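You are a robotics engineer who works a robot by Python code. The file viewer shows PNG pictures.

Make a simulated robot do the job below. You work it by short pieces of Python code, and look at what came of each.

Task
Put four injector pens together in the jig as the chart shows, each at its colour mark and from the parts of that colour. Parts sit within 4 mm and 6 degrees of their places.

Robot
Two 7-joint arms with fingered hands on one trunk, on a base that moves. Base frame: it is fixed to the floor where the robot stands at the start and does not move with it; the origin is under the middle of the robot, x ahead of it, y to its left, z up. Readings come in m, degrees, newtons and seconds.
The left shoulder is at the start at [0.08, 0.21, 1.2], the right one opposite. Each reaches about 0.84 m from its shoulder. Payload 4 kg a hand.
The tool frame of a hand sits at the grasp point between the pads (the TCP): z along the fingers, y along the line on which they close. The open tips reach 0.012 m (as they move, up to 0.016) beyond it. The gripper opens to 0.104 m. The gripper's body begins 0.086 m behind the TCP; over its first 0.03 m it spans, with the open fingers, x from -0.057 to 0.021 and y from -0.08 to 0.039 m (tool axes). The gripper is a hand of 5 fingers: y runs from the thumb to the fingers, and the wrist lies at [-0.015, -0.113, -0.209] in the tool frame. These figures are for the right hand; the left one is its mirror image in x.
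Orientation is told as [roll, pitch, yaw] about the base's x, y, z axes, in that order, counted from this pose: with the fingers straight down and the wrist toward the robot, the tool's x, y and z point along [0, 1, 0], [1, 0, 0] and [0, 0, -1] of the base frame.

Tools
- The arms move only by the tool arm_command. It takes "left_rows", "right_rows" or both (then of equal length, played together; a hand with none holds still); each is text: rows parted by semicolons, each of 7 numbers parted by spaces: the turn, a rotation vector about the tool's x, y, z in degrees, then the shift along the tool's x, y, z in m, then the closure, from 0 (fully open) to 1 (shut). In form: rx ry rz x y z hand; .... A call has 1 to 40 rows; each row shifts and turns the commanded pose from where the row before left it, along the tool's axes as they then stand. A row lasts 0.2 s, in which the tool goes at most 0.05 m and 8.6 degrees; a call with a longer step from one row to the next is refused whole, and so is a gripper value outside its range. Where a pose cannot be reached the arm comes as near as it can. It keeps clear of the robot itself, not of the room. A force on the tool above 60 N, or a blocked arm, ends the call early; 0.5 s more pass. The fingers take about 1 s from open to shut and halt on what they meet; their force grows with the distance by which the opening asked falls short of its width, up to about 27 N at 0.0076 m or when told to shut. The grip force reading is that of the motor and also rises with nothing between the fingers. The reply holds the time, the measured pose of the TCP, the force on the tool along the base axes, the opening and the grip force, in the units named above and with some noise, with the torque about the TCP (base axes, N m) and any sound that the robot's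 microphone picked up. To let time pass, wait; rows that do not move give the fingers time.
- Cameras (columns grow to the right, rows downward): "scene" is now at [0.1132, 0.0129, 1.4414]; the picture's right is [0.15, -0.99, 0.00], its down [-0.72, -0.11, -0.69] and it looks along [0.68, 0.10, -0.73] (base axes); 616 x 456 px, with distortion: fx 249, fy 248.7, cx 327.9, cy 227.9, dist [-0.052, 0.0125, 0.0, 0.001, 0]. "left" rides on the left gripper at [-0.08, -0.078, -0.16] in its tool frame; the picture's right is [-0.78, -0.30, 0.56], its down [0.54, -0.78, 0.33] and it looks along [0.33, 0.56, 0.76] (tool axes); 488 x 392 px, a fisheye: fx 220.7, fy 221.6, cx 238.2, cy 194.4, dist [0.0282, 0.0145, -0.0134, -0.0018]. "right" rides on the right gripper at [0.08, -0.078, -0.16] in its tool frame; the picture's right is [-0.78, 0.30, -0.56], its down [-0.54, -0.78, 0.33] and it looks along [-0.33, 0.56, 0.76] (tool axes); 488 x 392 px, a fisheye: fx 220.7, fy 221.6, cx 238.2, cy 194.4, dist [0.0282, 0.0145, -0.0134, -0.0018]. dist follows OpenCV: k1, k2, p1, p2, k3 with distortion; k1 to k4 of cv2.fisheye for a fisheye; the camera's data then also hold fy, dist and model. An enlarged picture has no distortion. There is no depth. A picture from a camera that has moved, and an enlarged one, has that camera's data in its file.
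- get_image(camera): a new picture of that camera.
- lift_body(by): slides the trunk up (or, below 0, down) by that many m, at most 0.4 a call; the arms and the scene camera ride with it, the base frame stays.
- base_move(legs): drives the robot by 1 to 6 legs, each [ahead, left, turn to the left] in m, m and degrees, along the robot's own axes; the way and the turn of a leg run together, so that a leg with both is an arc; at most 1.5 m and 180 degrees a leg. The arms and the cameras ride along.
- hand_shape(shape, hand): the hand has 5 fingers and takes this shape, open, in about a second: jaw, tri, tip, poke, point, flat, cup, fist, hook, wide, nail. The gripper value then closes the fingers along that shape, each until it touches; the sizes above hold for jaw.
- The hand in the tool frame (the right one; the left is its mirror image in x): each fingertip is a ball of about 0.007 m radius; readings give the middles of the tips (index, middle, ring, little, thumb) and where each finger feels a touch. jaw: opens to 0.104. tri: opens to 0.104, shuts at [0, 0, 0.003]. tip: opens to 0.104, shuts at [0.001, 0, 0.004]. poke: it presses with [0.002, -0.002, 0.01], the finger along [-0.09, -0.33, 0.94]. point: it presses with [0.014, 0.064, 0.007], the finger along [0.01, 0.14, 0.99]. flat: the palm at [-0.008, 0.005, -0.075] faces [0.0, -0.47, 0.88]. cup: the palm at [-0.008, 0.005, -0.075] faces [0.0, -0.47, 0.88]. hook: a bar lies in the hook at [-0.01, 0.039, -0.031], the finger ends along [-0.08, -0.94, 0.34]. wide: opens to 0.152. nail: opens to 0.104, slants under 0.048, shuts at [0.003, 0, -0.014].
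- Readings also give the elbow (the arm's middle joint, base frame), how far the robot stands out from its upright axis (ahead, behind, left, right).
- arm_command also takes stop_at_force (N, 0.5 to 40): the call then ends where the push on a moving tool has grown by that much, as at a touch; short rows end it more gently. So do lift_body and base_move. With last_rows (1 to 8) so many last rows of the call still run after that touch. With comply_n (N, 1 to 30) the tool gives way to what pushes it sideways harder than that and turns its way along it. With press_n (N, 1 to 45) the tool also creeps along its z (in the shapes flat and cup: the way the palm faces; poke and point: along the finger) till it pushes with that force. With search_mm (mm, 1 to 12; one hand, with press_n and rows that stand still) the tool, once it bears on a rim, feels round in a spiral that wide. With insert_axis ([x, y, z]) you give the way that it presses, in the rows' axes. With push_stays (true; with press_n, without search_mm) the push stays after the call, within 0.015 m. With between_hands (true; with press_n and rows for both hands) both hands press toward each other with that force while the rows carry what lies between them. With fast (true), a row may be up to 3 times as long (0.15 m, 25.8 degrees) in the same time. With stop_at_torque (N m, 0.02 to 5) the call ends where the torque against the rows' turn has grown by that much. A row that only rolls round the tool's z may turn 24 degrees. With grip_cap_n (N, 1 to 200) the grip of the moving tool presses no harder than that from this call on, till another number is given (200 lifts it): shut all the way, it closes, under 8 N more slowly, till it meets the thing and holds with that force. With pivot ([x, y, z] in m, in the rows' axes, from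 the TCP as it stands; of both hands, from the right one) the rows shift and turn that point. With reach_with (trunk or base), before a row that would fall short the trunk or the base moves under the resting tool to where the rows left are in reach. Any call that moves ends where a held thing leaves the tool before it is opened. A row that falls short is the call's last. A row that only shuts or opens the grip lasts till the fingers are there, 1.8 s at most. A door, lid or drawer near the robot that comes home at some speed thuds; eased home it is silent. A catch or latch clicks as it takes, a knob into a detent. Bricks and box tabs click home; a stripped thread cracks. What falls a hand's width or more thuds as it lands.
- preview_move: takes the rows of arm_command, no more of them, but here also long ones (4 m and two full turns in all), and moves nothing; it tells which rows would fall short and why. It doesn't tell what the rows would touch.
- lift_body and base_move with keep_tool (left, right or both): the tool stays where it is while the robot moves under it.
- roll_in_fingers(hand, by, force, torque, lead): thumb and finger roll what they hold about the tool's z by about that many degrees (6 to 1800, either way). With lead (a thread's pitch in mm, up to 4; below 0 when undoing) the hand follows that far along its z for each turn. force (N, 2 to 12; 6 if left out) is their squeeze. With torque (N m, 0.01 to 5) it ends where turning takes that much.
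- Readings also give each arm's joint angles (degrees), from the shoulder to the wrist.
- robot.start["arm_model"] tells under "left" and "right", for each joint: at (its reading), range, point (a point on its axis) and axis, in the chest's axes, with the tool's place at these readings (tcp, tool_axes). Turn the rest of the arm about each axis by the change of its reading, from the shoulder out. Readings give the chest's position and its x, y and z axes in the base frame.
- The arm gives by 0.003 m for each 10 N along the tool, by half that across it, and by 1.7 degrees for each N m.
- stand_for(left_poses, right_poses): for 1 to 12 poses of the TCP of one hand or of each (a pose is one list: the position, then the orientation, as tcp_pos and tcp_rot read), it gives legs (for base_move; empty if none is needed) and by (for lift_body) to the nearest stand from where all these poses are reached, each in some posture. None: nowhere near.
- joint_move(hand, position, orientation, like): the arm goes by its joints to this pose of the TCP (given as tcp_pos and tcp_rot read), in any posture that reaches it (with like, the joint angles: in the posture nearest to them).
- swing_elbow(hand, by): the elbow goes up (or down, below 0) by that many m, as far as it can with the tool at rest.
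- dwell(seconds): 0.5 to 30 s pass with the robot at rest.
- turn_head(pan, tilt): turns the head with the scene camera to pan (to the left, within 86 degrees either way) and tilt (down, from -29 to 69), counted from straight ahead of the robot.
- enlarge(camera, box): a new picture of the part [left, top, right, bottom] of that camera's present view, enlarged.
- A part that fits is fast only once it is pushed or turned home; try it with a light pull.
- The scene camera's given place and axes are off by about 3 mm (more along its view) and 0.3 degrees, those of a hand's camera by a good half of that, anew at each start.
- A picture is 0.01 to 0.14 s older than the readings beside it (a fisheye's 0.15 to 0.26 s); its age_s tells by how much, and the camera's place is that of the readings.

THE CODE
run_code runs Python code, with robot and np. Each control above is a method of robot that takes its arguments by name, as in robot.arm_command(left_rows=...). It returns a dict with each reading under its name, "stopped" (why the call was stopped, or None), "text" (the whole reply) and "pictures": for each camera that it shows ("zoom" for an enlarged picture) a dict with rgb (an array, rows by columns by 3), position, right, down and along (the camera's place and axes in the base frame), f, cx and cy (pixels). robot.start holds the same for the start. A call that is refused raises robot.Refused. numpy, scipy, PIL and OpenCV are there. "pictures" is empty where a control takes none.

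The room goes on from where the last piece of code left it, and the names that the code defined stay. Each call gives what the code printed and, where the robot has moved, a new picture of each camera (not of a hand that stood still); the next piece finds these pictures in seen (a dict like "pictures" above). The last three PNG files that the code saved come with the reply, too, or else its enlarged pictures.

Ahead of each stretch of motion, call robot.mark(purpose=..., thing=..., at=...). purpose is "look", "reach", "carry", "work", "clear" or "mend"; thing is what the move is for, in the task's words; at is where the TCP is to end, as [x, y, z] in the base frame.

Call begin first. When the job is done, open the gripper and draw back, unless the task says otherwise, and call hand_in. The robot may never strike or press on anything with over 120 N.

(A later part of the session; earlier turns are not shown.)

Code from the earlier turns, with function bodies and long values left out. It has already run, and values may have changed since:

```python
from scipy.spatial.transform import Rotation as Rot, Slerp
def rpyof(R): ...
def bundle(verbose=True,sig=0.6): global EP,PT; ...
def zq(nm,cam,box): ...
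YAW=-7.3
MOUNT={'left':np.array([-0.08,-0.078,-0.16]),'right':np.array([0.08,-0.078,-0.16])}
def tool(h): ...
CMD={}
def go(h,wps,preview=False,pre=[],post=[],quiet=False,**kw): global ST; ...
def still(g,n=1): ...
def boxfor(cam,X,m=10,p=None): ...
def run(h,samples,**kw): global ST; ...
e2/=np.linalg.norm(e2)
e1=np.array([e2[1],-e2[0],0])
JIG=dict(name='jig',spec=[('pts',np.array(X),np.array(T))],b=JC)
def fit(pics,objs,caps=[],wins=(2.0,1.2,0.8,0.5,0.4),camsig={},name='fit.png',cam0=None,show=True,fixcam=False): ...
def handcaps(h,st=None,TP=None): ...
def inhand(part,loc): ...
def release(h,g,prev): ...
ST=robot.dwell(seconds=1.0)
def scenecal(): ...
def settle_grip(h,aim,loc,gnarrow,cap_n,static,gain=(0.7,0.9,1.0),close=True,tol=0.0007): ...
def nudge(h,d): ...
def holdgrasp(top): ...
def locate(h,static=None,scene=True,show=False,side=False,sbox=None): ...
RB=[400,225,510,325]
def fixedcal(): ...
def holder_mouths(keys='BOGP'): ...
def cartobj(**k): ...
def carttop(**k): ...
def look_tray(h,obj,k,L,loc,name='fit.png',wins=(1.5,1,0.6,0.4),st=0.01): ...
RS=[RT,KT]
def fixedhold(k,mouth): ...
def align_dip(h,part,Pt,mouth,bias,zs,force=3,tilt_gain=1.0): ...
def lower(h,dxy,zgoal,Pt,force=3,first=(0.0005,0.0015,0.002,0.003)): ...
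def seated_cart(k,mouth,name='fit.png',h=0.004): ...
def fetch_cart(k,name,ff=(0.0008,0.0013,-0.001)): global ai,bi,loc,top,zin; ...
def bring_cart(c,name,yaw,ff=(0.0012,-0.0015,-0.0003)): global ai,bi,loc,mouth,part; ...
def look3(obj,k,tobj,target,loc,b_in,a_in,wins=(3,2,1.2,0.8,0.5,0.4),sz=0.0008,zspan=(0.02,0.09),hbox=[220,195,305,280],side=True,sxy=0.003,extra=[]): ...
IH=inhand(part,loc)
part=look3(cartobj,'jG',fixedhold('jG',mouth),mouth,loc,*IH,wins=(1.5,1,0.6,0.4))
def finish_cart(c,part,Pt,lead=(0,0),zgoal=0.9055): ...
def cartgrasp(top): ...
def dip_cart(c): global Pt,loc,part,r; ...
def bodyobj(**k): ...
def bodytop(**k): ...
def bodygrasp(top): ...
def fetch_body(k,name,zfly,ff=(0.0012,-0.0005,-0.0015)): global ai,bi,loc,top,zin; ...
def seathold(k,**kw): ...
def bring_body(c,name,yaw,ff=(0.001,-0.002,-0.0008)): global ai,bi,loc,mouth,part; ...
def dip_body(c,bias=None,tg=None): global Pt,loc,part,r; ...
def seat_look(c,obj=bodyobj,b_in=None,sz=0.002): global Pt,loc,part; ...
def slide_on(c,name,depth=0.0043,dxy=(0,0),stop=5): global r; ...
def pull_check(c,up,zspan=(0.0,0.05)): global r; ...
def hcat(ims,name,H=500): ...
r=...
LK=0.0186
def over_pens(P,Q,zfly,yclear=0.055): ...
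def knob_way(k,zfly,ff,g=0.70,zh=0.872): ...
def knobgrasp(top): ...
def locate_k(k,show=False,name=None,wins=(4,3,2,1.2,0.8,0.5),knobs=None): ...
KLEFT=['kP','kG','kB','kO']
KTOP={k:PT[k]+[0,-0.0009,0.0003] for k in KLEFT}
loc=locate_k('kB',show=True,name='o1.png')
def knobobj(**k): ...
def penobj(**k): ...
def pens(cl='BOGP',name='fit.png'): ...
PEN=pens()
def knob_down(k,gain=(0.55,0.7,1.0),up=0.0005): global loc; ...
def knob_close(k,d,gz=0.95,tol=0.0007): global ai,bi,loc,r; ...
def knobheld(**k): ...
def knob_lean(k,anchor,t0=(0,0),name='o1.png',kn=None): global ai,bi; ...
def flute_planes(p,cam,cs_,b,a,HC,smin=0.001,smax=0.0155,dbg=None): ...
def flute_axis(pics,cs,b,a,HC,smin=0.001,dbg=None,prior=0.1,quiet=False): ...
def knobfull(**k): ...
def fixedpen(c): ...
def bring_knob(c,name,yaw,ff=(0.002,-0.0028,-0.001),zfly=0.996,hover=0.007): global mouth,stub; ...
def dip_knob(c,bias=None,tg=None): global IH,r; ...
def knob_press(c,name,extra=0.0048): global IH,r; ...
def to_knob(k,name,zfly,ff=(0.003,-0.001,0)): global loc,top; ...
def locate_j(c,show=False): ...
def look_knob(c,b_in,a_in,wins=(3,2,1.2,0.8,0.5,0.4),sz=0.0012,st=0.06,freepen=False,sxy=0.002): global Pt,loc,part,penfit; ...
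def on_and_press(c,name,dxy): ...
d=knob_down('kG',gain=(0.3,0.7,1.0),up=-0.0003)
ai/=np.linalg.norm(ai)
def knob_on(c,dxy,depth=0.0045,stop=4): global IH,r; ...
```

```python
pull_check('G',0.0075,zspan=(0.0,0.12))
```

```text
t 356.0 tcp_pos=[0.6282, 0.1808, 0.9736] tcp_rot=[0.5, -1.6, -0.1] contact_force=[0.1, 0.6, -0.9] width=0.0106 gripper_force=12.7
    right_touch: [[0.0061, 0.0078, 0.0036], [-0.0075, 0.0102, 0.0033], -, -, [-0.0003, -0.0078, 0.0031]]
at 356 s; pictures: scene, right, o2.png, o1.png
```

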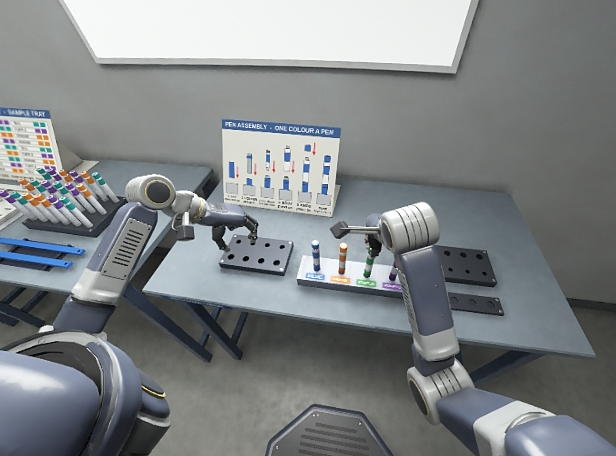

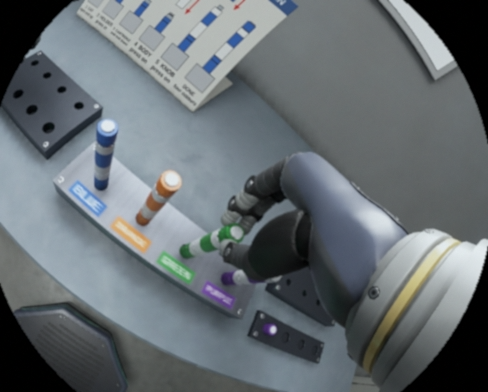

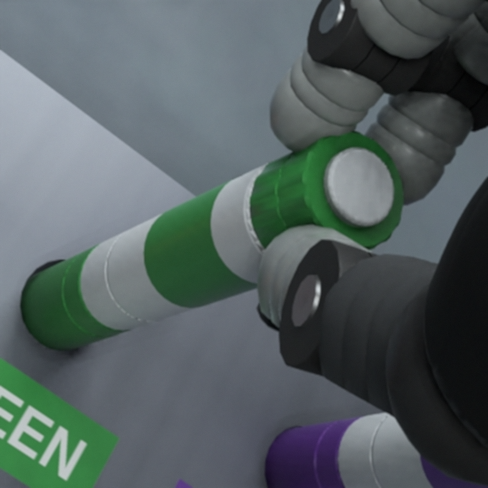

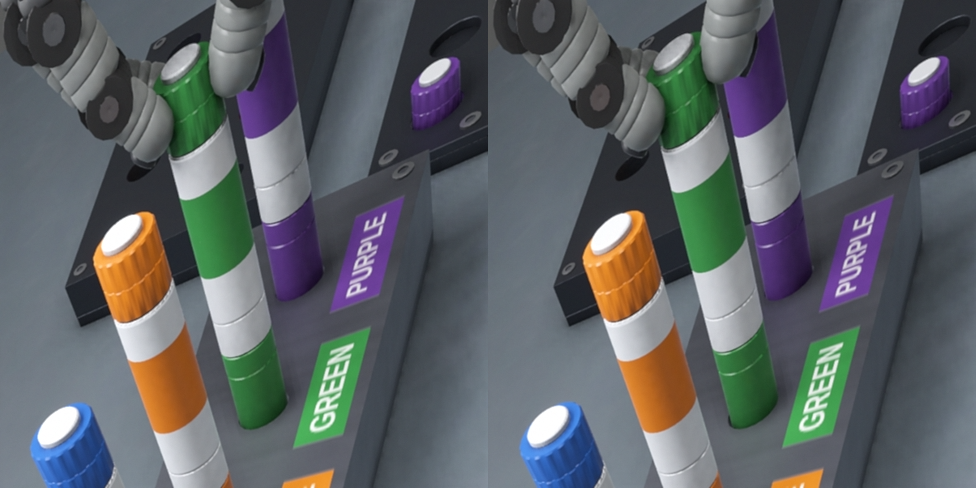

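```python
def locate_k(k,show=False,name=None,wins=(4,3,2,1.2,0.8,0.5),knobs=None):
    h='right';P,R=tool(h);HC=handcaps(h,TP=(P,R));pl=robot.get_image(camera=h)['pictures'][h]
    ks=[kk for kk in KLEFT if knobs is None or kk in knobs];J=np.array([PT['jP'][0],PT['jP'][1],0.8563])
    pics=[zq('w0',h,boxfor(h,[PT['kP']+e2*0.03+e1*0.03,PT['kP']+e2*0.03-e1*0.03,PT[k]-e2*0.03-e1*0.03,PT[k]+e1*0.03],18,pl)),zq('w1',h,boxfor(h,[PT['bG']+[0,0,-0.04]+e2*0.035+e1*0.03,PT['bG']+[0,0,-0.06]+e2*0.035-e1*0.10,PT['bO']+[0,0,-0.04]+e1*0.03],10,pl)),
          zq('w3',h,boxfor(h,[J-e2*0.045+e1*0.045,J-e2*0.045-e1*0.06-[0,0,0.03],J+e2*0.05-e1*0.05,J+e2*0.05+e1*0.04],10,pl)),zq('w2','scene',RB),zq('w6','scene',[292,235,416,315])]
    objs=RS+[JIG]+[knobobj(b=KTOP[kk]-[0,0,LK],sb=[0.0004,0.0004,0.0002],st=0.003,name=kk) for kk in ks]
    o,cs=fit(pics,objs,HC,wins=wins,name=name,show=show,camsig={'right':0.0025})
    Rr=Rot.from_rotvec(cs[h][3:]).as_matrix();Rt=Rr@R;Pt=pics[0]['position']+cs[h][:3]-Rt@MOUNT[h]
    print('t',ST['clock'],'true',Pt,'true-cmd mm',((Pt-CMD[h][0])*1000).round(2),'rep-cmd',((P-CMD[h][0])*1000).round(1),'rpy',rpyof(Rt).round(2))
    return Pt,Rt,cs,handcaps(h,TP=(Pt,Rt))
KTOP['kP']=np.array([0.5765,-0.0059,0.8449])
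release('right',0.70,'green knob')
to_knob('kP','purple knob',0.999,ff=(0.0036,-0.0006,0))
```

```text
t 357.5 tcp_pos=[0.6284, 0.1809, 0.9739] tcp_rot=[0.5, -1.6, -0.1] contact_force=[0.8, -0.9, 0.3] width=0.0313 gripper_force=0.2
    right_mean force: [-0.04, -0.12, -0.27]
t 360.3 tcp_pos=[0.5763, -0.0066, 0.8653] tcp_rot=[-0.2, 0.3, -7.2] contact_force=[-1.0, -0.2, 0.7] width=0.0313 gripper_force=0.0
    right_mean force: [0.09, -0.25, 0.15]
t 360.3 true [ 0.5756 -0.0057  0.8663] true-cmd mm [-4.44  1.31  0.34] rep-cmd [-3.3  1.6 -0.7] rpy [-0.11  0.29 -7.28]
knob b [ 0.5764 -0.0062  0.8263] tilt deg [-0.24  0.16] sd mm [0.25 0.26 0.42]
 inl r:knob 59/71 s:knob 64/66
top minus map mm [-0.0813 -0.5785  0.3843]
hand minus aim [-0.4644  0.4492 23.1415]
at 360 s; pictures: scene, right, fit.png
```

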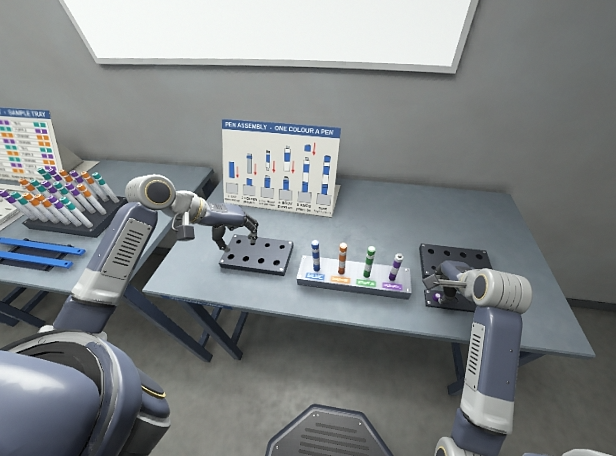

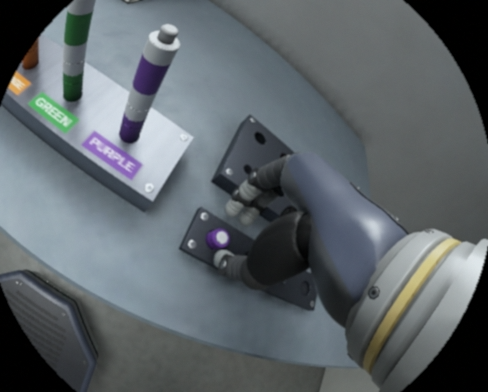

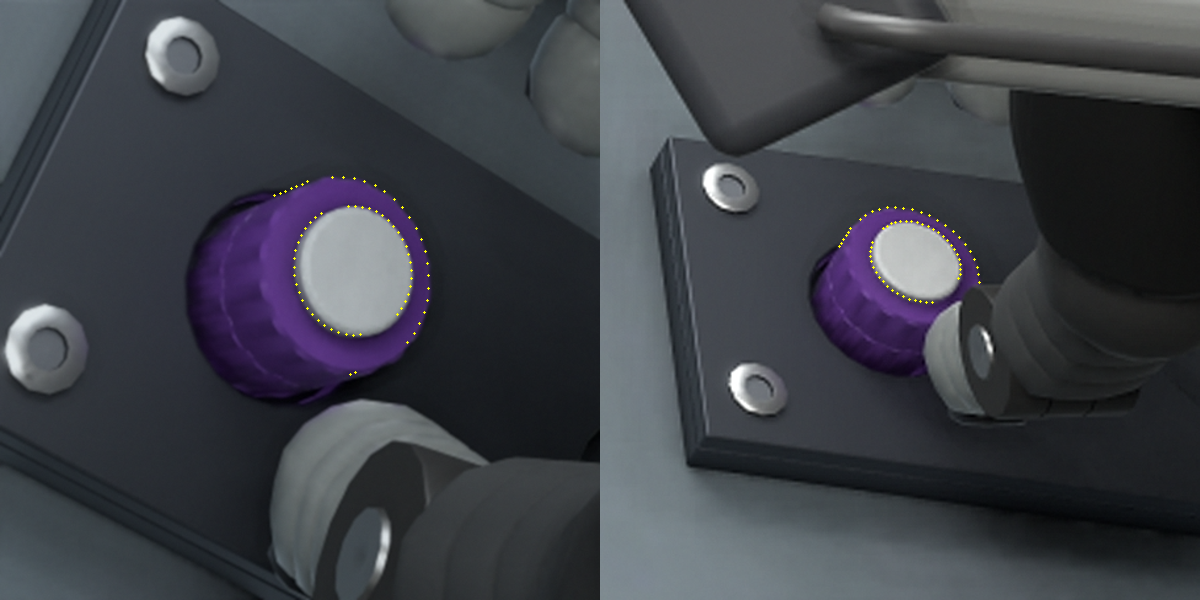

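```python
d=knob_down('kP',gain=(0.0,1.3,1.0),up=-0.0005)
if np.abs(d[:2]).max()<0.002 and -0.0035<d[2]<0.001: knob_close('kP',d)
```

```text
t 361.7 tcp_pos=[0.5769, -0.0063, 0.8428] tcp_rot=[-0.2, 0.3, -7.2] contact_force=[-0.4, 0.1, 0.0] width=0.0226 gripper_force=0.0
    right_mean force: [0.13, 0.35, -0.28]
t 361.7 true [ 0.5759 -0.0041  0.8436] true-cmd mm [-4.1   3.41  1.28] rep-cmd [-3.9  3.9  0. ] rpy [-0.1   0.27 -7.24]
left to go mm [ 0.12 -1.96 -0.44]
t 363.5 tcp_pos=[0.5759, -0.0067, 0.8432] tcp_rot=[-0.2, 0.3, -7.3] contact_force=[-0.5, 0.3, 0.2] width=0.0118 gripper_force=9.2
    right_mean force: [-0.06, -0.09, 0.31]
    right_touch: [[0.0058, 0.0094, 0.0042], [-0.0048, 0.0076, 0.004], -, -, [0.0013, -0.0077, 0.0026]]
tips [[0.0085, 0.0137, 0.0041], [-0.008, 0.0117, 0.0038], [0.0007, -0.013, 0.0036]]
t 363.5 true [ 0.5759 -0.0062  0.8426] true-cmd mm [-4.15  2.73  0.71] rep-cmd [-3.5  4.1 -0.2] rpy [-0.1   0.28 -7.29]
knob b [ 0.5775 -0.0062  0.8264] tilt deg [0.07 0.01] sd mm [0.21 0.23 0.2 ]
 inl r:knob 55/69
bottom in tool [0.0003 0.0017 0.0163] axis [-0.0783 -0.2093]
at 363 s; pictures: scene, right, o1.png
```

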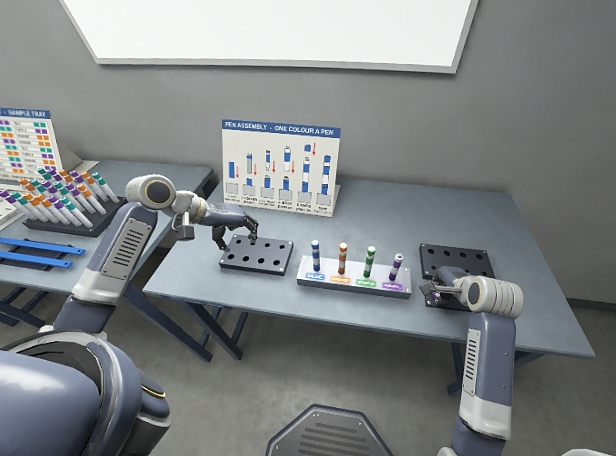

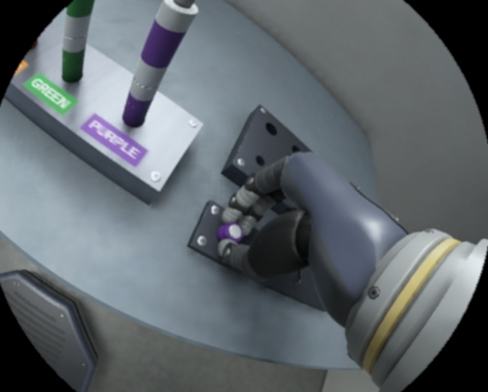

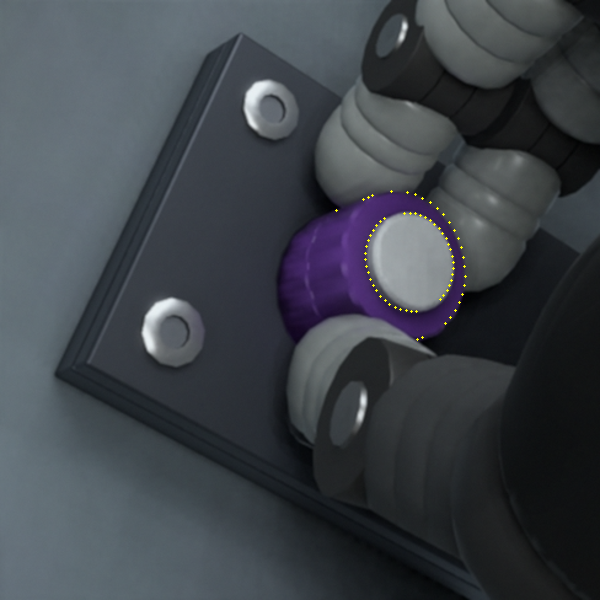

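```python
bi=np.array([0.0008,0.0004,0.0154]);ai=np.array([0.025,0.03,-1]);ai/=np.linalg.norm(ai)
bring_knob('P','purple knob',-7.3,ff=(0.0018,-0.0022,-0.0015),hover=0.0068)
```

```text
t 366.2 tcp_pos=[0.619, 0.1087, 0.9835] tcp_rot=[1.2, -1.6, -7.4] contact_force=[-0.5, 0.5, 0.5] width=0.0128 gripper_force=10.3
    right_mean force: [-0.32, -0.01, -0.03]
    right_touch: [[0.0061, 0.0089, 0.004], [-0.0064, 0.0086, 0.0036], -, -, [0.0008, -0.007, 0.0032]]
[[0.0085, 0.0137, 0.0041], [-0.009, 0.0125, 0.0025], [-0.0001, -0.0131, 0.0038]]
t 366.2 true [0.619  0.1084 0.9825] true-cmd mm [-3.33 -0.79 -0.67] rep-cmd [-2.   0.6 -1.2] rpy [ 1.44 -1.47 -7.47] left cam at [0.5497 0.5387 1.1127]
knob b [0.6201 0.11   0.9682] tilt deg [-0.29 -1.66] sd mm [0.33 0.2  0.4 ]
cam {'left': [-1.6, 1.4, 0.0, 2.8, 0.9, -0.2], 'right': [-1.0, -1.8, 0.4, 2.3, 0.5, -0.3], 'scene': [-1.0, -0.8, 1.1, 1.1, -0.0, 0.7]} inl r:knob 89/94 r:pen 159/164 s:knob 51/52 s:pen 131/145 l:pen 105/113
offset to stub top mm [-1.5  -2.39  5.68] bottom in tool [0.0014 0.0004 0.0144] axis in tool [-0.2405  1.4034]
at 366 s; pictures: scene, right, fit.png
```

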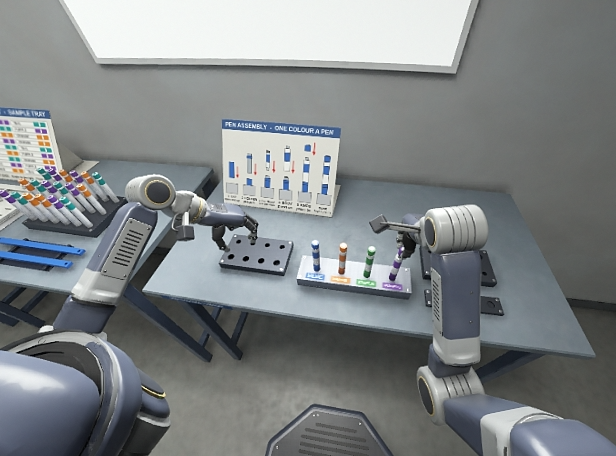

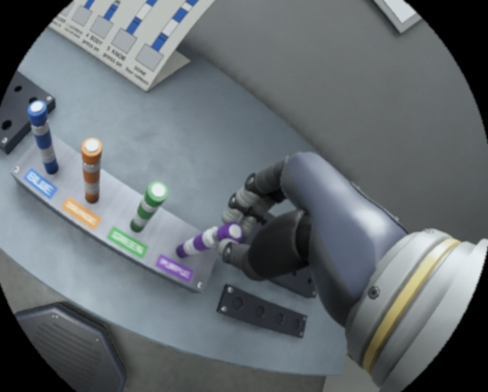

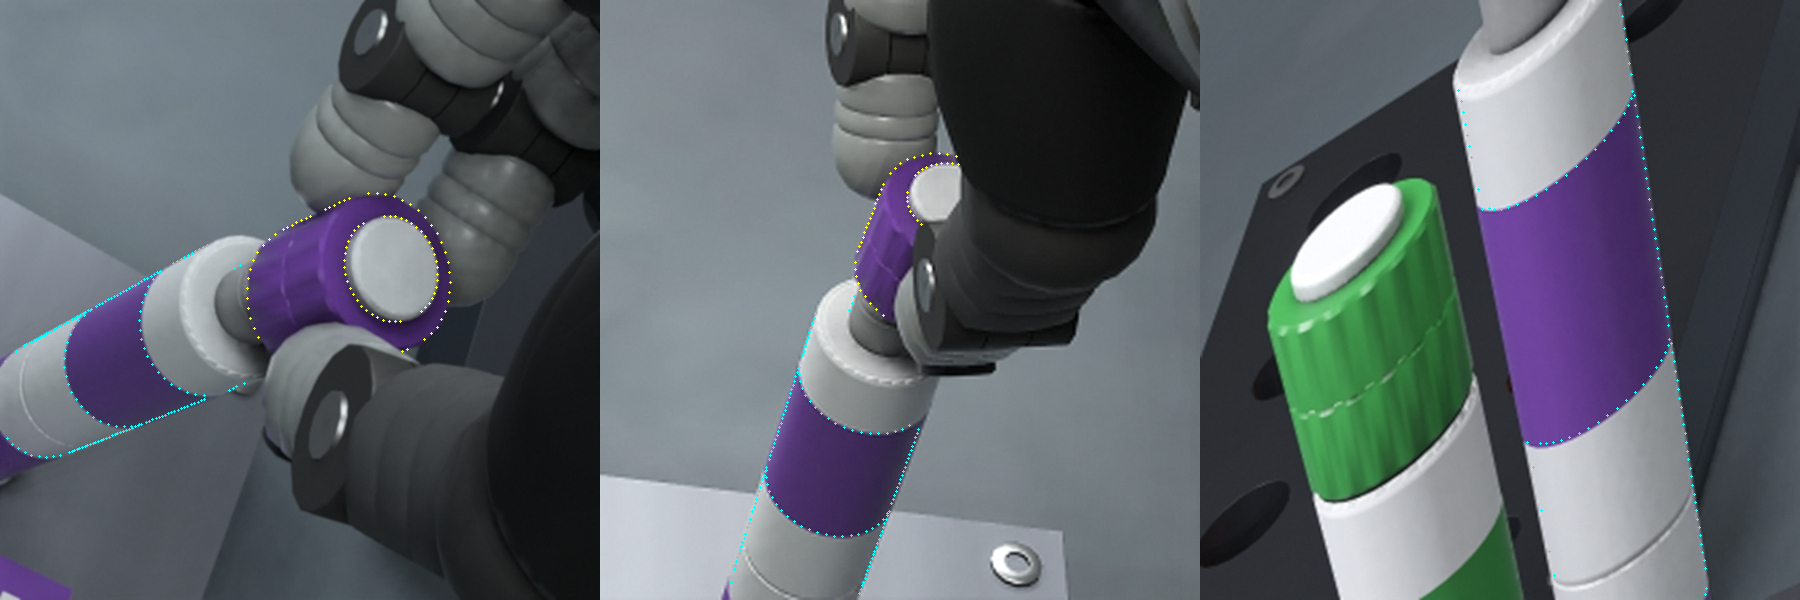

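```python
dip_knob('P',bias=np.array([-0.0005,-0.0011]),tg=0.7)
```

```text
cmd step mm [ 1.05  1.58 -1.15] rpy [ 0.26 -1.67 -7.29]
t 368.0 tcp_pos=[0.6206, 0.112, 0.9803] tcp_rot=[0.4, -1.5, -7.4] contact_force=[-0.5, -0.5, -0.2] width=0.0128 gripper_force=10.1
    right_mean force: [-0.09, 0.23, -0.02]
    right_touch: [[0.0063, 0.0085, 0.0041], [-0.0064, 0.0083, 0.0029], -, -, [0.0015, -0.0075, 0.003]]
t 368.0 true [0.6205 0.1122 0.9791] true-cmd mm [-2.93  1.42 -0.38] rep-cmd [-3.5  3.6  0.4] rpy [ 0.55 -1.53 -7.5 ] left cam at [0.5499 0.5387 1.1127]
knob b [0.6214 0.1137 0.965 ] tilt deg [-0.26 -0.75] sd mm [0.28 0.18 0.34]
cam {'left': [-1.4, 1.4, 0.0, 2.8, 1.3, -0.1], 'right': [0.8, -2.7, -0.9, 2.1, 0.1, 1.0], 'scene': [-1.0, -0.8, 1.1, 1.1, -0.0, 0.5]} inl r:knob 89/94 r:pen 165/168 s:knob 46/46 s:pen 124/132 l:pen 101/105
offset to stub top mm [-0.14  1.31  2.51] bottom in tool [0.0015 0.0004 0.0141] axis in tool [-0.2315  1.3734]
at 368 s; pictures: scene, right, fit.png
```

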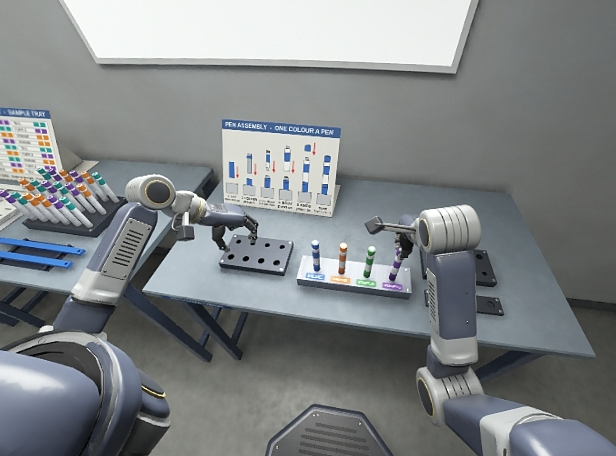

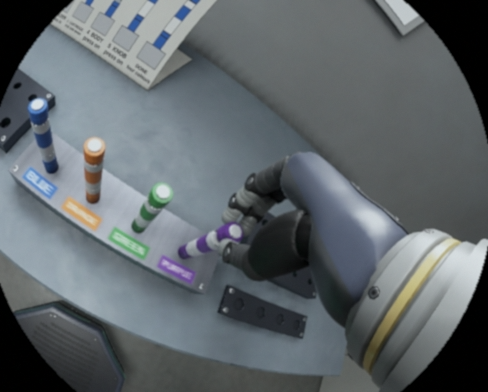

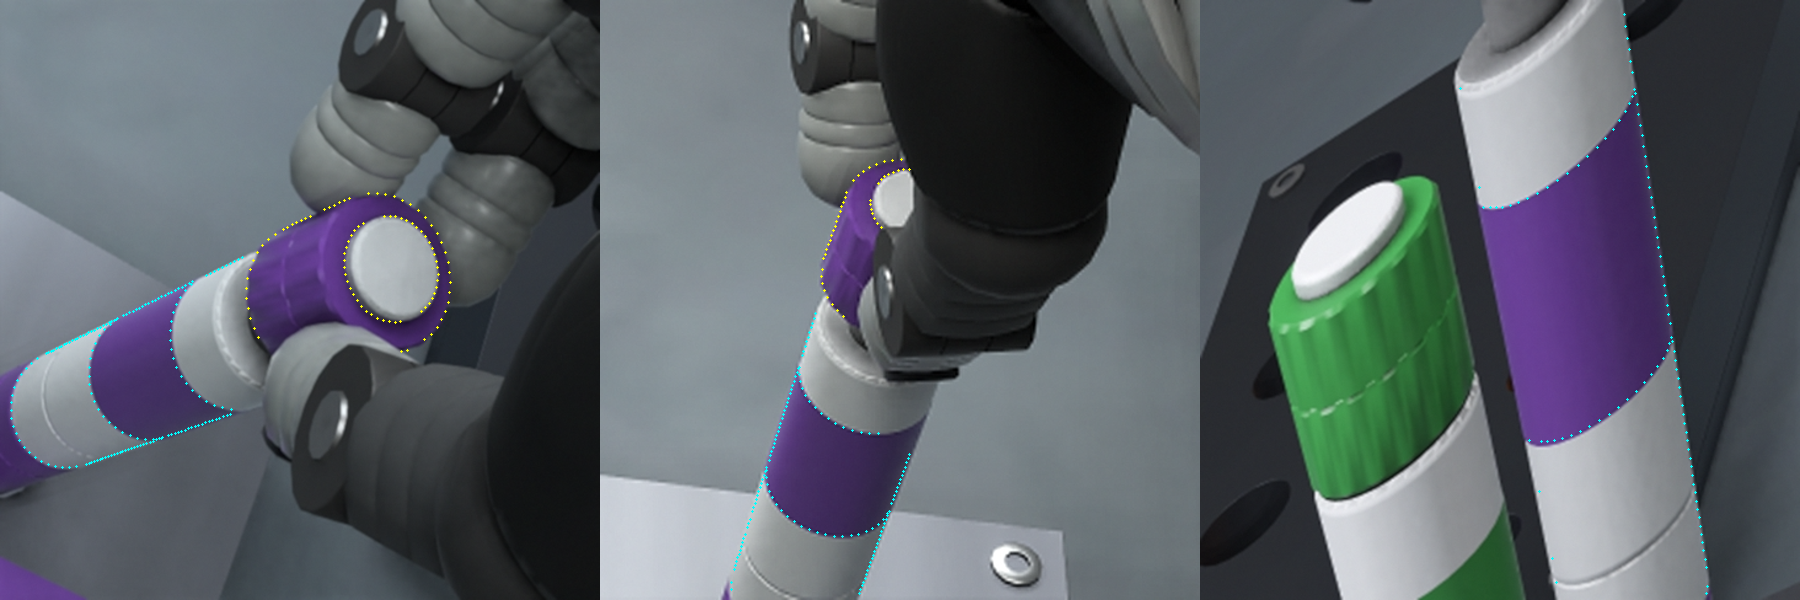

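```python
on_and_press('P','purple knob',(0.0002,-0.0011))
```

```text
t 370.0 tcp_pos=[0.6215, 0.1103, 0.9738] tcp_rot=[0.4, -1.5, -7.4] contact_force=[0.2, 0.7, -0.2] width=0.0133 gripper_force=12.1
    right_mean force: [-0.02, 0.64, 0.2]
    right_touch: [[0.0063, 0.009, 0.0035], [-0.0059, 0.0086, 0.0032], -, -, [-0.0001, -0.008, 0.0021]]
t 370.0 true [0.6204 0.111  0.973 ] true-cmd mm [-3.25  1.39  0.52] rep-cmd [-1.6  1.8  0.2] rpy [ 0.52 -1.5  -7.5 ] left cam at [0.5499 0.5388 1.1126]
knob b [0.6212 0.1121 0.9588] tilt deg [-0.2  -0.57] sd mm [0.32 0.3  0.41]
pen b [0.6214 0.1122 0.8872] tilt deg [0.02 0.3 ] sd mm [0.28 0.29 0.44]
cam {'left': [-1.4, 1.5, -0.0, 1.3, 1.3, -0.5], 'right': [-1.3, -1.0, 0.4, 2.0, 1.0, 0.7], 'scene': [-1.0, -0.8, 1.1, 1.0, -0.3, 0.6]} inl r:knob 85/89 r:pen 166/169 s:knob 46/48 s:pen 112/127 l:knob 13/14 l:pen 101/118
offset to stub top mm [-0.22 -0.51 -4.43] bottom in tool [0.001  0.0004 0.0142] axis in tool [-0.0743  1.3819]
gap 0.004347677347616985
t 371.8 tcp_pos=[0.6217, 0.112, 0.9675] tcp_rot=[0.5, -2.0, -7.5] contact_force=[-0.1, 0.7, 8.6] width=0.014 gripper_force=12.1
    right_mean force: [-0.54, -0.23, 9.26]
    right_touch: [[0.0065, 0.009, 0.0026], [-0.0054, 0.0075, 0.0036], -, -, [0.0, -0.0086, 0.0031]]
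    heard: snap
tips [[0.0081, 0.0128, 0.0024], [-0.0084, 0.0112, 0.0029], [0.0, -0.0131, 0.003]]
t 371.8 true [0.6207 0.1116 0.9679] true-cmd mm [-2.97  1.94  4.6 ] rep-cmd [-2.3  3.1  4.3] rpy [ 0.65 -1.89 -7.52] left cam at [0.5494 0.539  1.1126]
knob b [0.6214 0.1123 0.955 ] tilt deg [0.28 0.48] sd mm [0.34 0.31 0.43]
pen b [0.6214 0.1122 0.8867] tilt deg [-0.07  0.45] sd mm [0.29 0.29 0.45]
cam {'left': [-1.5, 1.6, -0.0, 1.3, 1.3, -0.1], 'right': [-0.4, -1.7, 0.2, 1.3, 0.0, 0.0], 'scene': [-0.9, -0.8, 1.1, 0.8, -0.3, 0.4]} inl r:knob 89/93 r:pen 152/157 s:knob 45/46 s:pen 102/119 l:knob 19/19 l:pen 99/115
offset to stub top mm [ 0.1  -0.56 -7.66] bottom in tool [0.0006 0.0003 0.0129] axis in tool [1.1598 2.1061]
at 372 s; pictures: scene, right, fit.png
```

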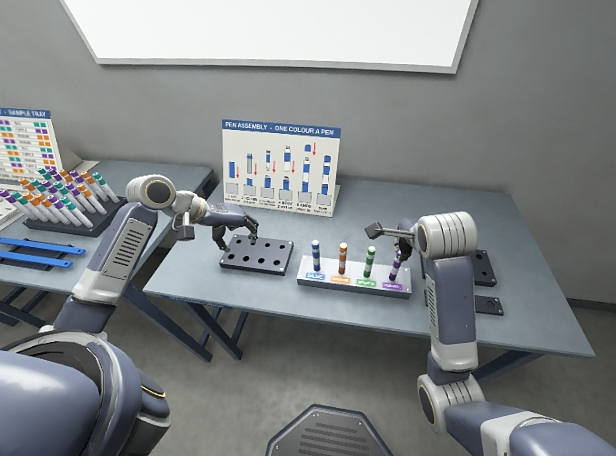

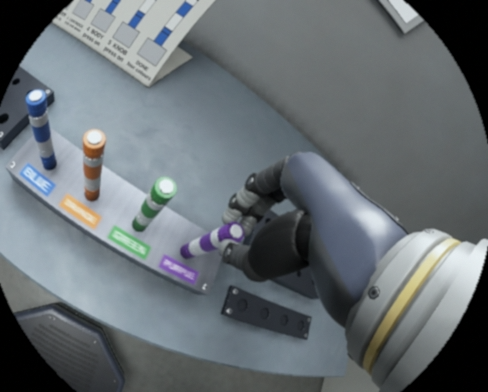

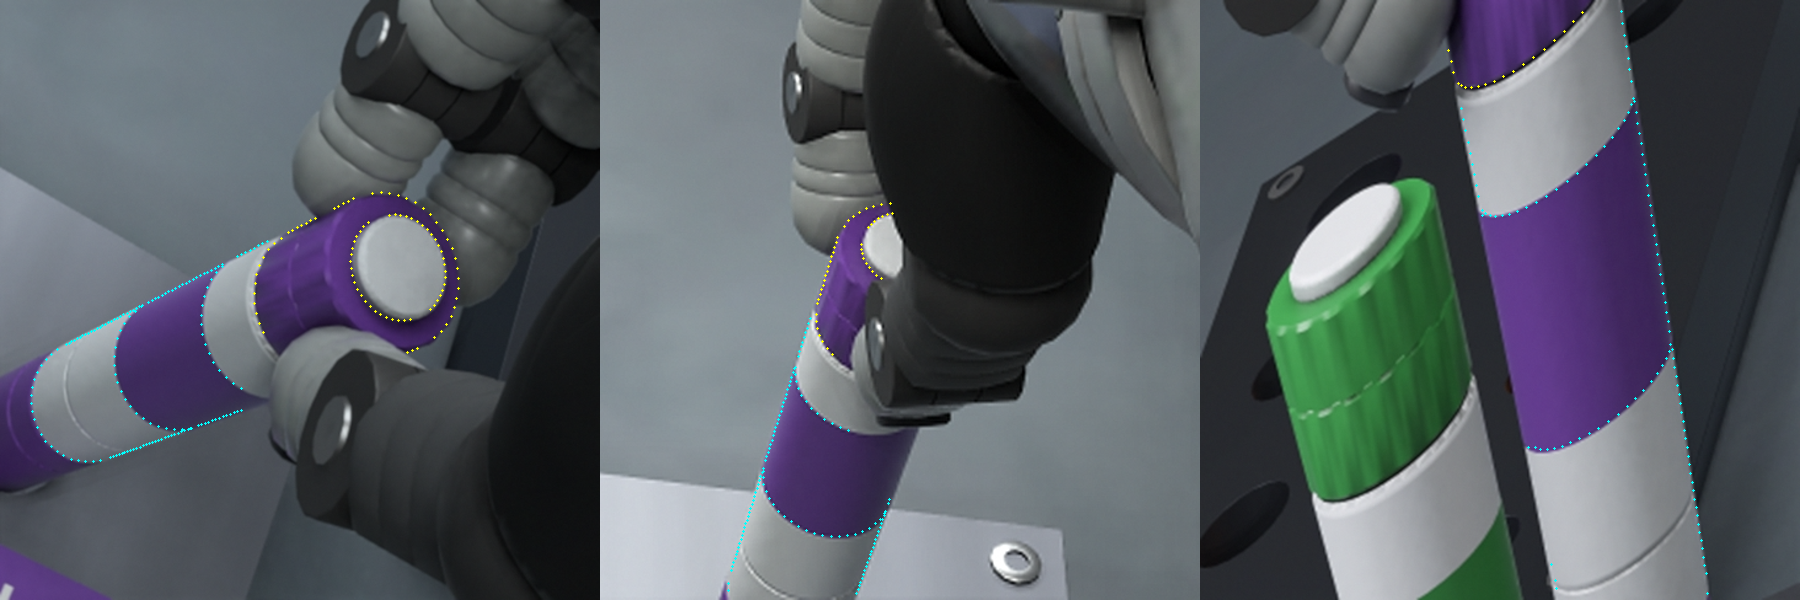

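```python
pull_check('P',0.0078,zspan=(0.0,0.12))
```

```text
t 372.8 tcp_pos=[0.6215, 0.1118, 0.9714] tcp_rot=[0.5, -1.6, -7.4] contact_force=[0.5, 0.2, 0.3] width=0.014 gripper_force=11.8
    right_touch: [[0.0065, 0.0091, 0.003], [-0.0064, 0.0078, 0.0036], -, -, [0.0004, -0.0074, 0.0017]]
at 373 s; pictures: scene, right, o2.png, o1.png
```

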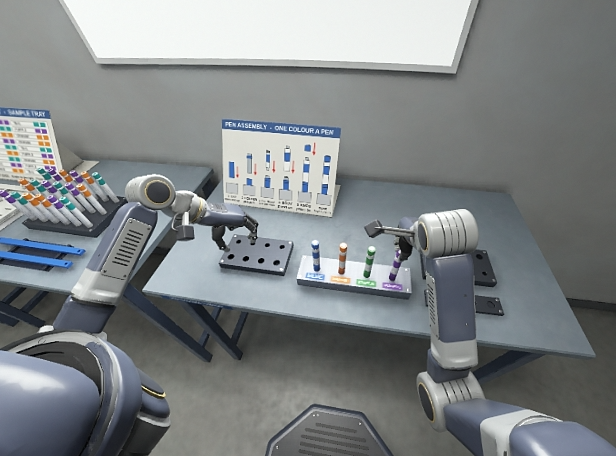

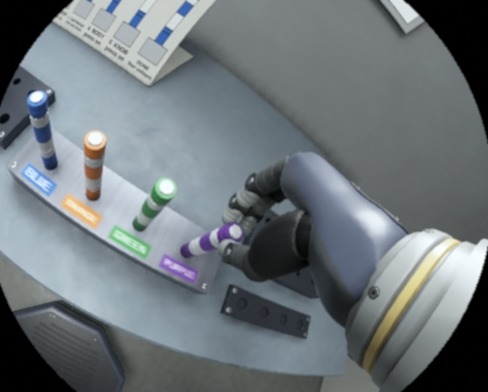

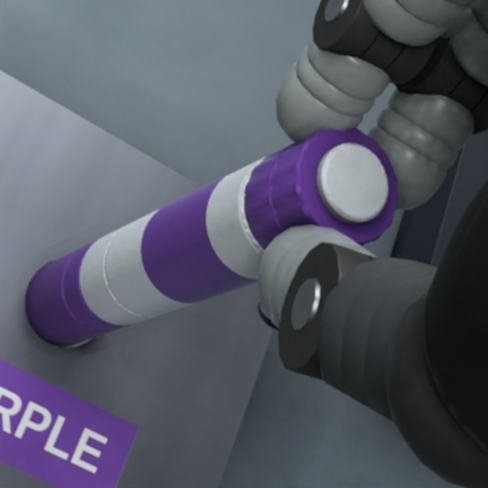

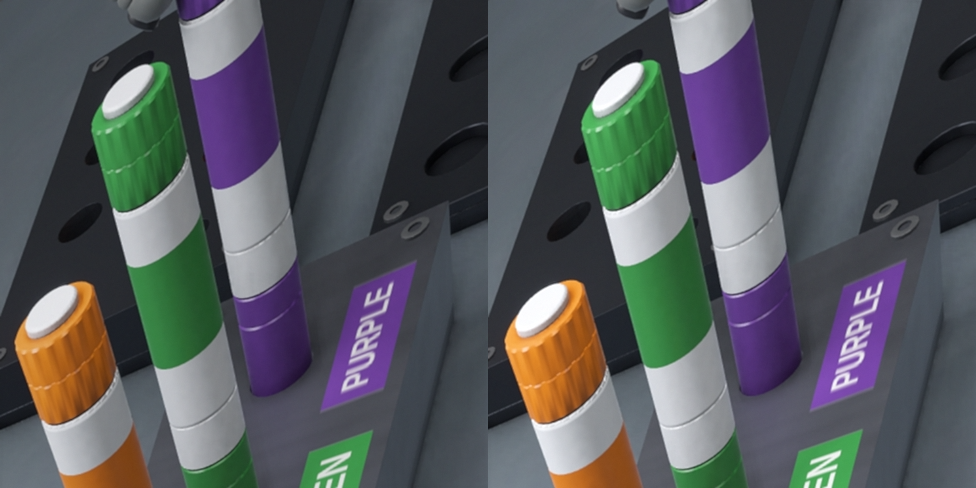

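```python
release('right',0.70,'purple knob')
P=CMD['right'][0];end=[0.56,-0.03,1.03]
robot.mark(purpose='clear',thing='purple pen',at=end)
go('right',[dict(p=[P[0],P[1],1.025],v=0.15,b=0.025,g=0.55),dict(p=end,rpy=[0,0,YAW],g=0.0)],post=still(0.0,2))
loc=locate_j(None);Pt,Rt,cs,HC=loc;ims=[]
for c in 'BOGP':
    X=[PT['j'+c]+[0,0,0.0],PT['j'+c]+[0,0,0.122]]
    pp=[zq('m2','scene',boxfor('scene',X,8)),zq('m3','left',boxfor('left',X,8)),zq('m4','right',boxfor('right',X,8))]
    pen=dict(PEN[c],sb=[0.001,0.001,0.001],st=0.02,spec=PEN[c]['spec'][:3]+PEN[c]['spec'][4:7],modes=[1,1,1,0,0,0],name='pen'+c)
    o,_=fit(pp,[pen,knobfull(b=PEN[c]['b']+0.0685*PEN[c]['a'],sb=[0.002,0.002,0.001],st=0.03)],HC,wins=(2.5,1.5,1,0.6,0.4),cam0=cs,fixcam=True,name=None,show=False)
    print(c,'body bottom z %.4f'%o[0]['b'][2],'tilt',np.degrees(o[0]['t']).round(1),'knob bottom above body bottom mm %.1f'%((o[1]['b'][2]-o[0]['b'][2])*1000))
a=zq('f1','scene',[292,228,416,305])['rgb'];b=zq('f2','right',boxfor('right',[PT['jB']+[0,0,0.125],PT['jB']-e1*0.04,PT['jP']+[0,0,0.125],PT['jP']-e1*0.04],14))['rgb'];c_=zq('f3','left',[245,0,360,150])['rgb']
hcat([a,b],'o1.png',H=600);hcat([c_,zq('f4','scene',[215,110,345,222])['rgb']],'o2.png',H=600)
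print(ST['left_tcp_pos'],ST['left_width'],ST['right_tcp_pos'],ST['right_width'],ST['left_contact_force'],ST['right_contact_force'])
```

```text
t 374.3 tcp_pos=[0.6216, 0.1119, 0.9715] tcp_rot=[0.5, -1.6, -7.4] contact_force=[0.4, 0.3, -0.2] width=0.0325 gripper_force=0.0
    right_mean force: [-0.04, 0.14, -0.33]
t 376.6 tcp_pos=[0.5581, -0.0296, 1.0312] tcp_rot=[-0.1, 0.0, -7.3] contact_force=[-0.3, 0.1, 0.7] width=0.1019 gripper_force=0.1
    right_mean force: [-0.25, -0.03, -0.22]
t 376.6 true [ 0.5581 -0.0286  1.0282] true-cmd mm [-1.88  1.38 -1.84] rep-cmd [-1.   2.8  0.7] rpy [ 0.08 -0.   -7.28] left cam at [0.5502 0.5385 1.112 ]
B body bottom z 0.8863 tilt [0.4 0. ] knob bottom above body bottom mm 69.2
O body bottom z 0.8866 tilt [ 0.3 -0.1] knob bottom above body bottom mm 68.9
G body bottom z 0.8865 tilt [0.1 0.2] knob bottom above body bottom mm 68.7
P body bottom z 0.8868 tilt [-0.1 -0. ] knob bottom above body bottom mm 69.2
[0.6616, 0.52, 0.95] 0.0506 [0.5581, -0.0296, 1.0312] 0.1019 [-1.2, -0.6, 0.0] [-0.3, 0.1, 0.7]
at 377 s; pictures: scene, right, o1.png, o2.png
```

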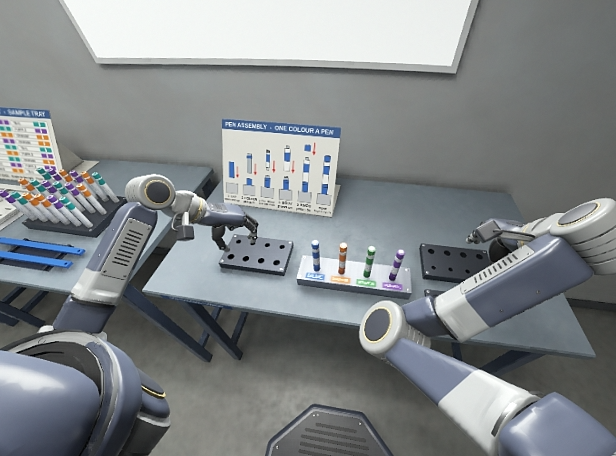

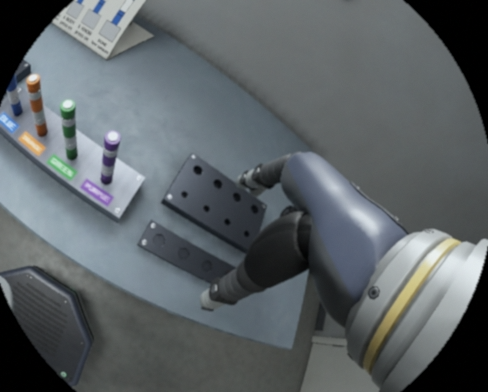

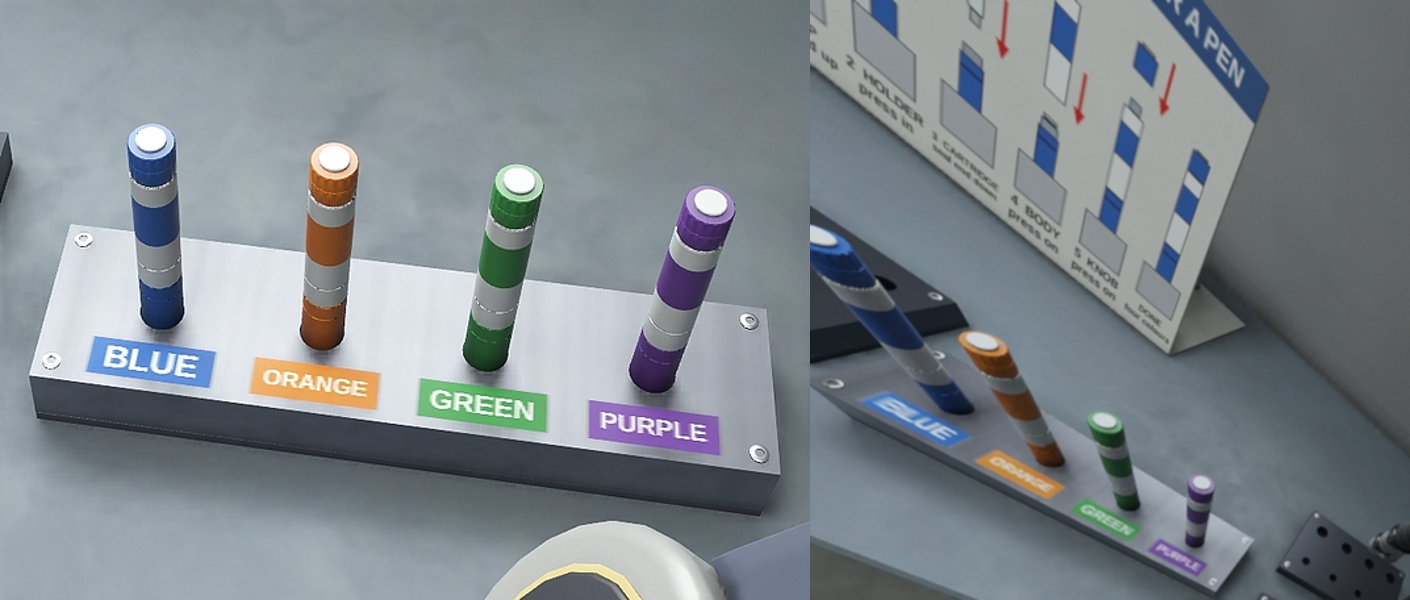

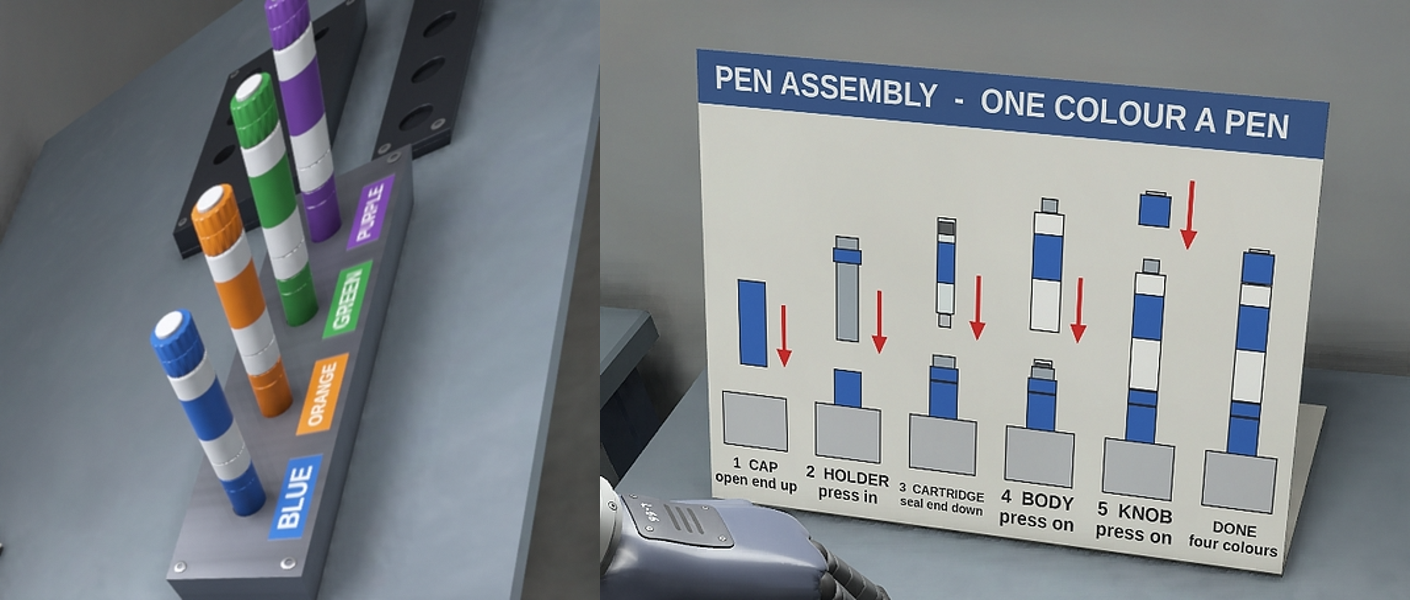

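Request:
hand_in()

```text
Handed in.
```

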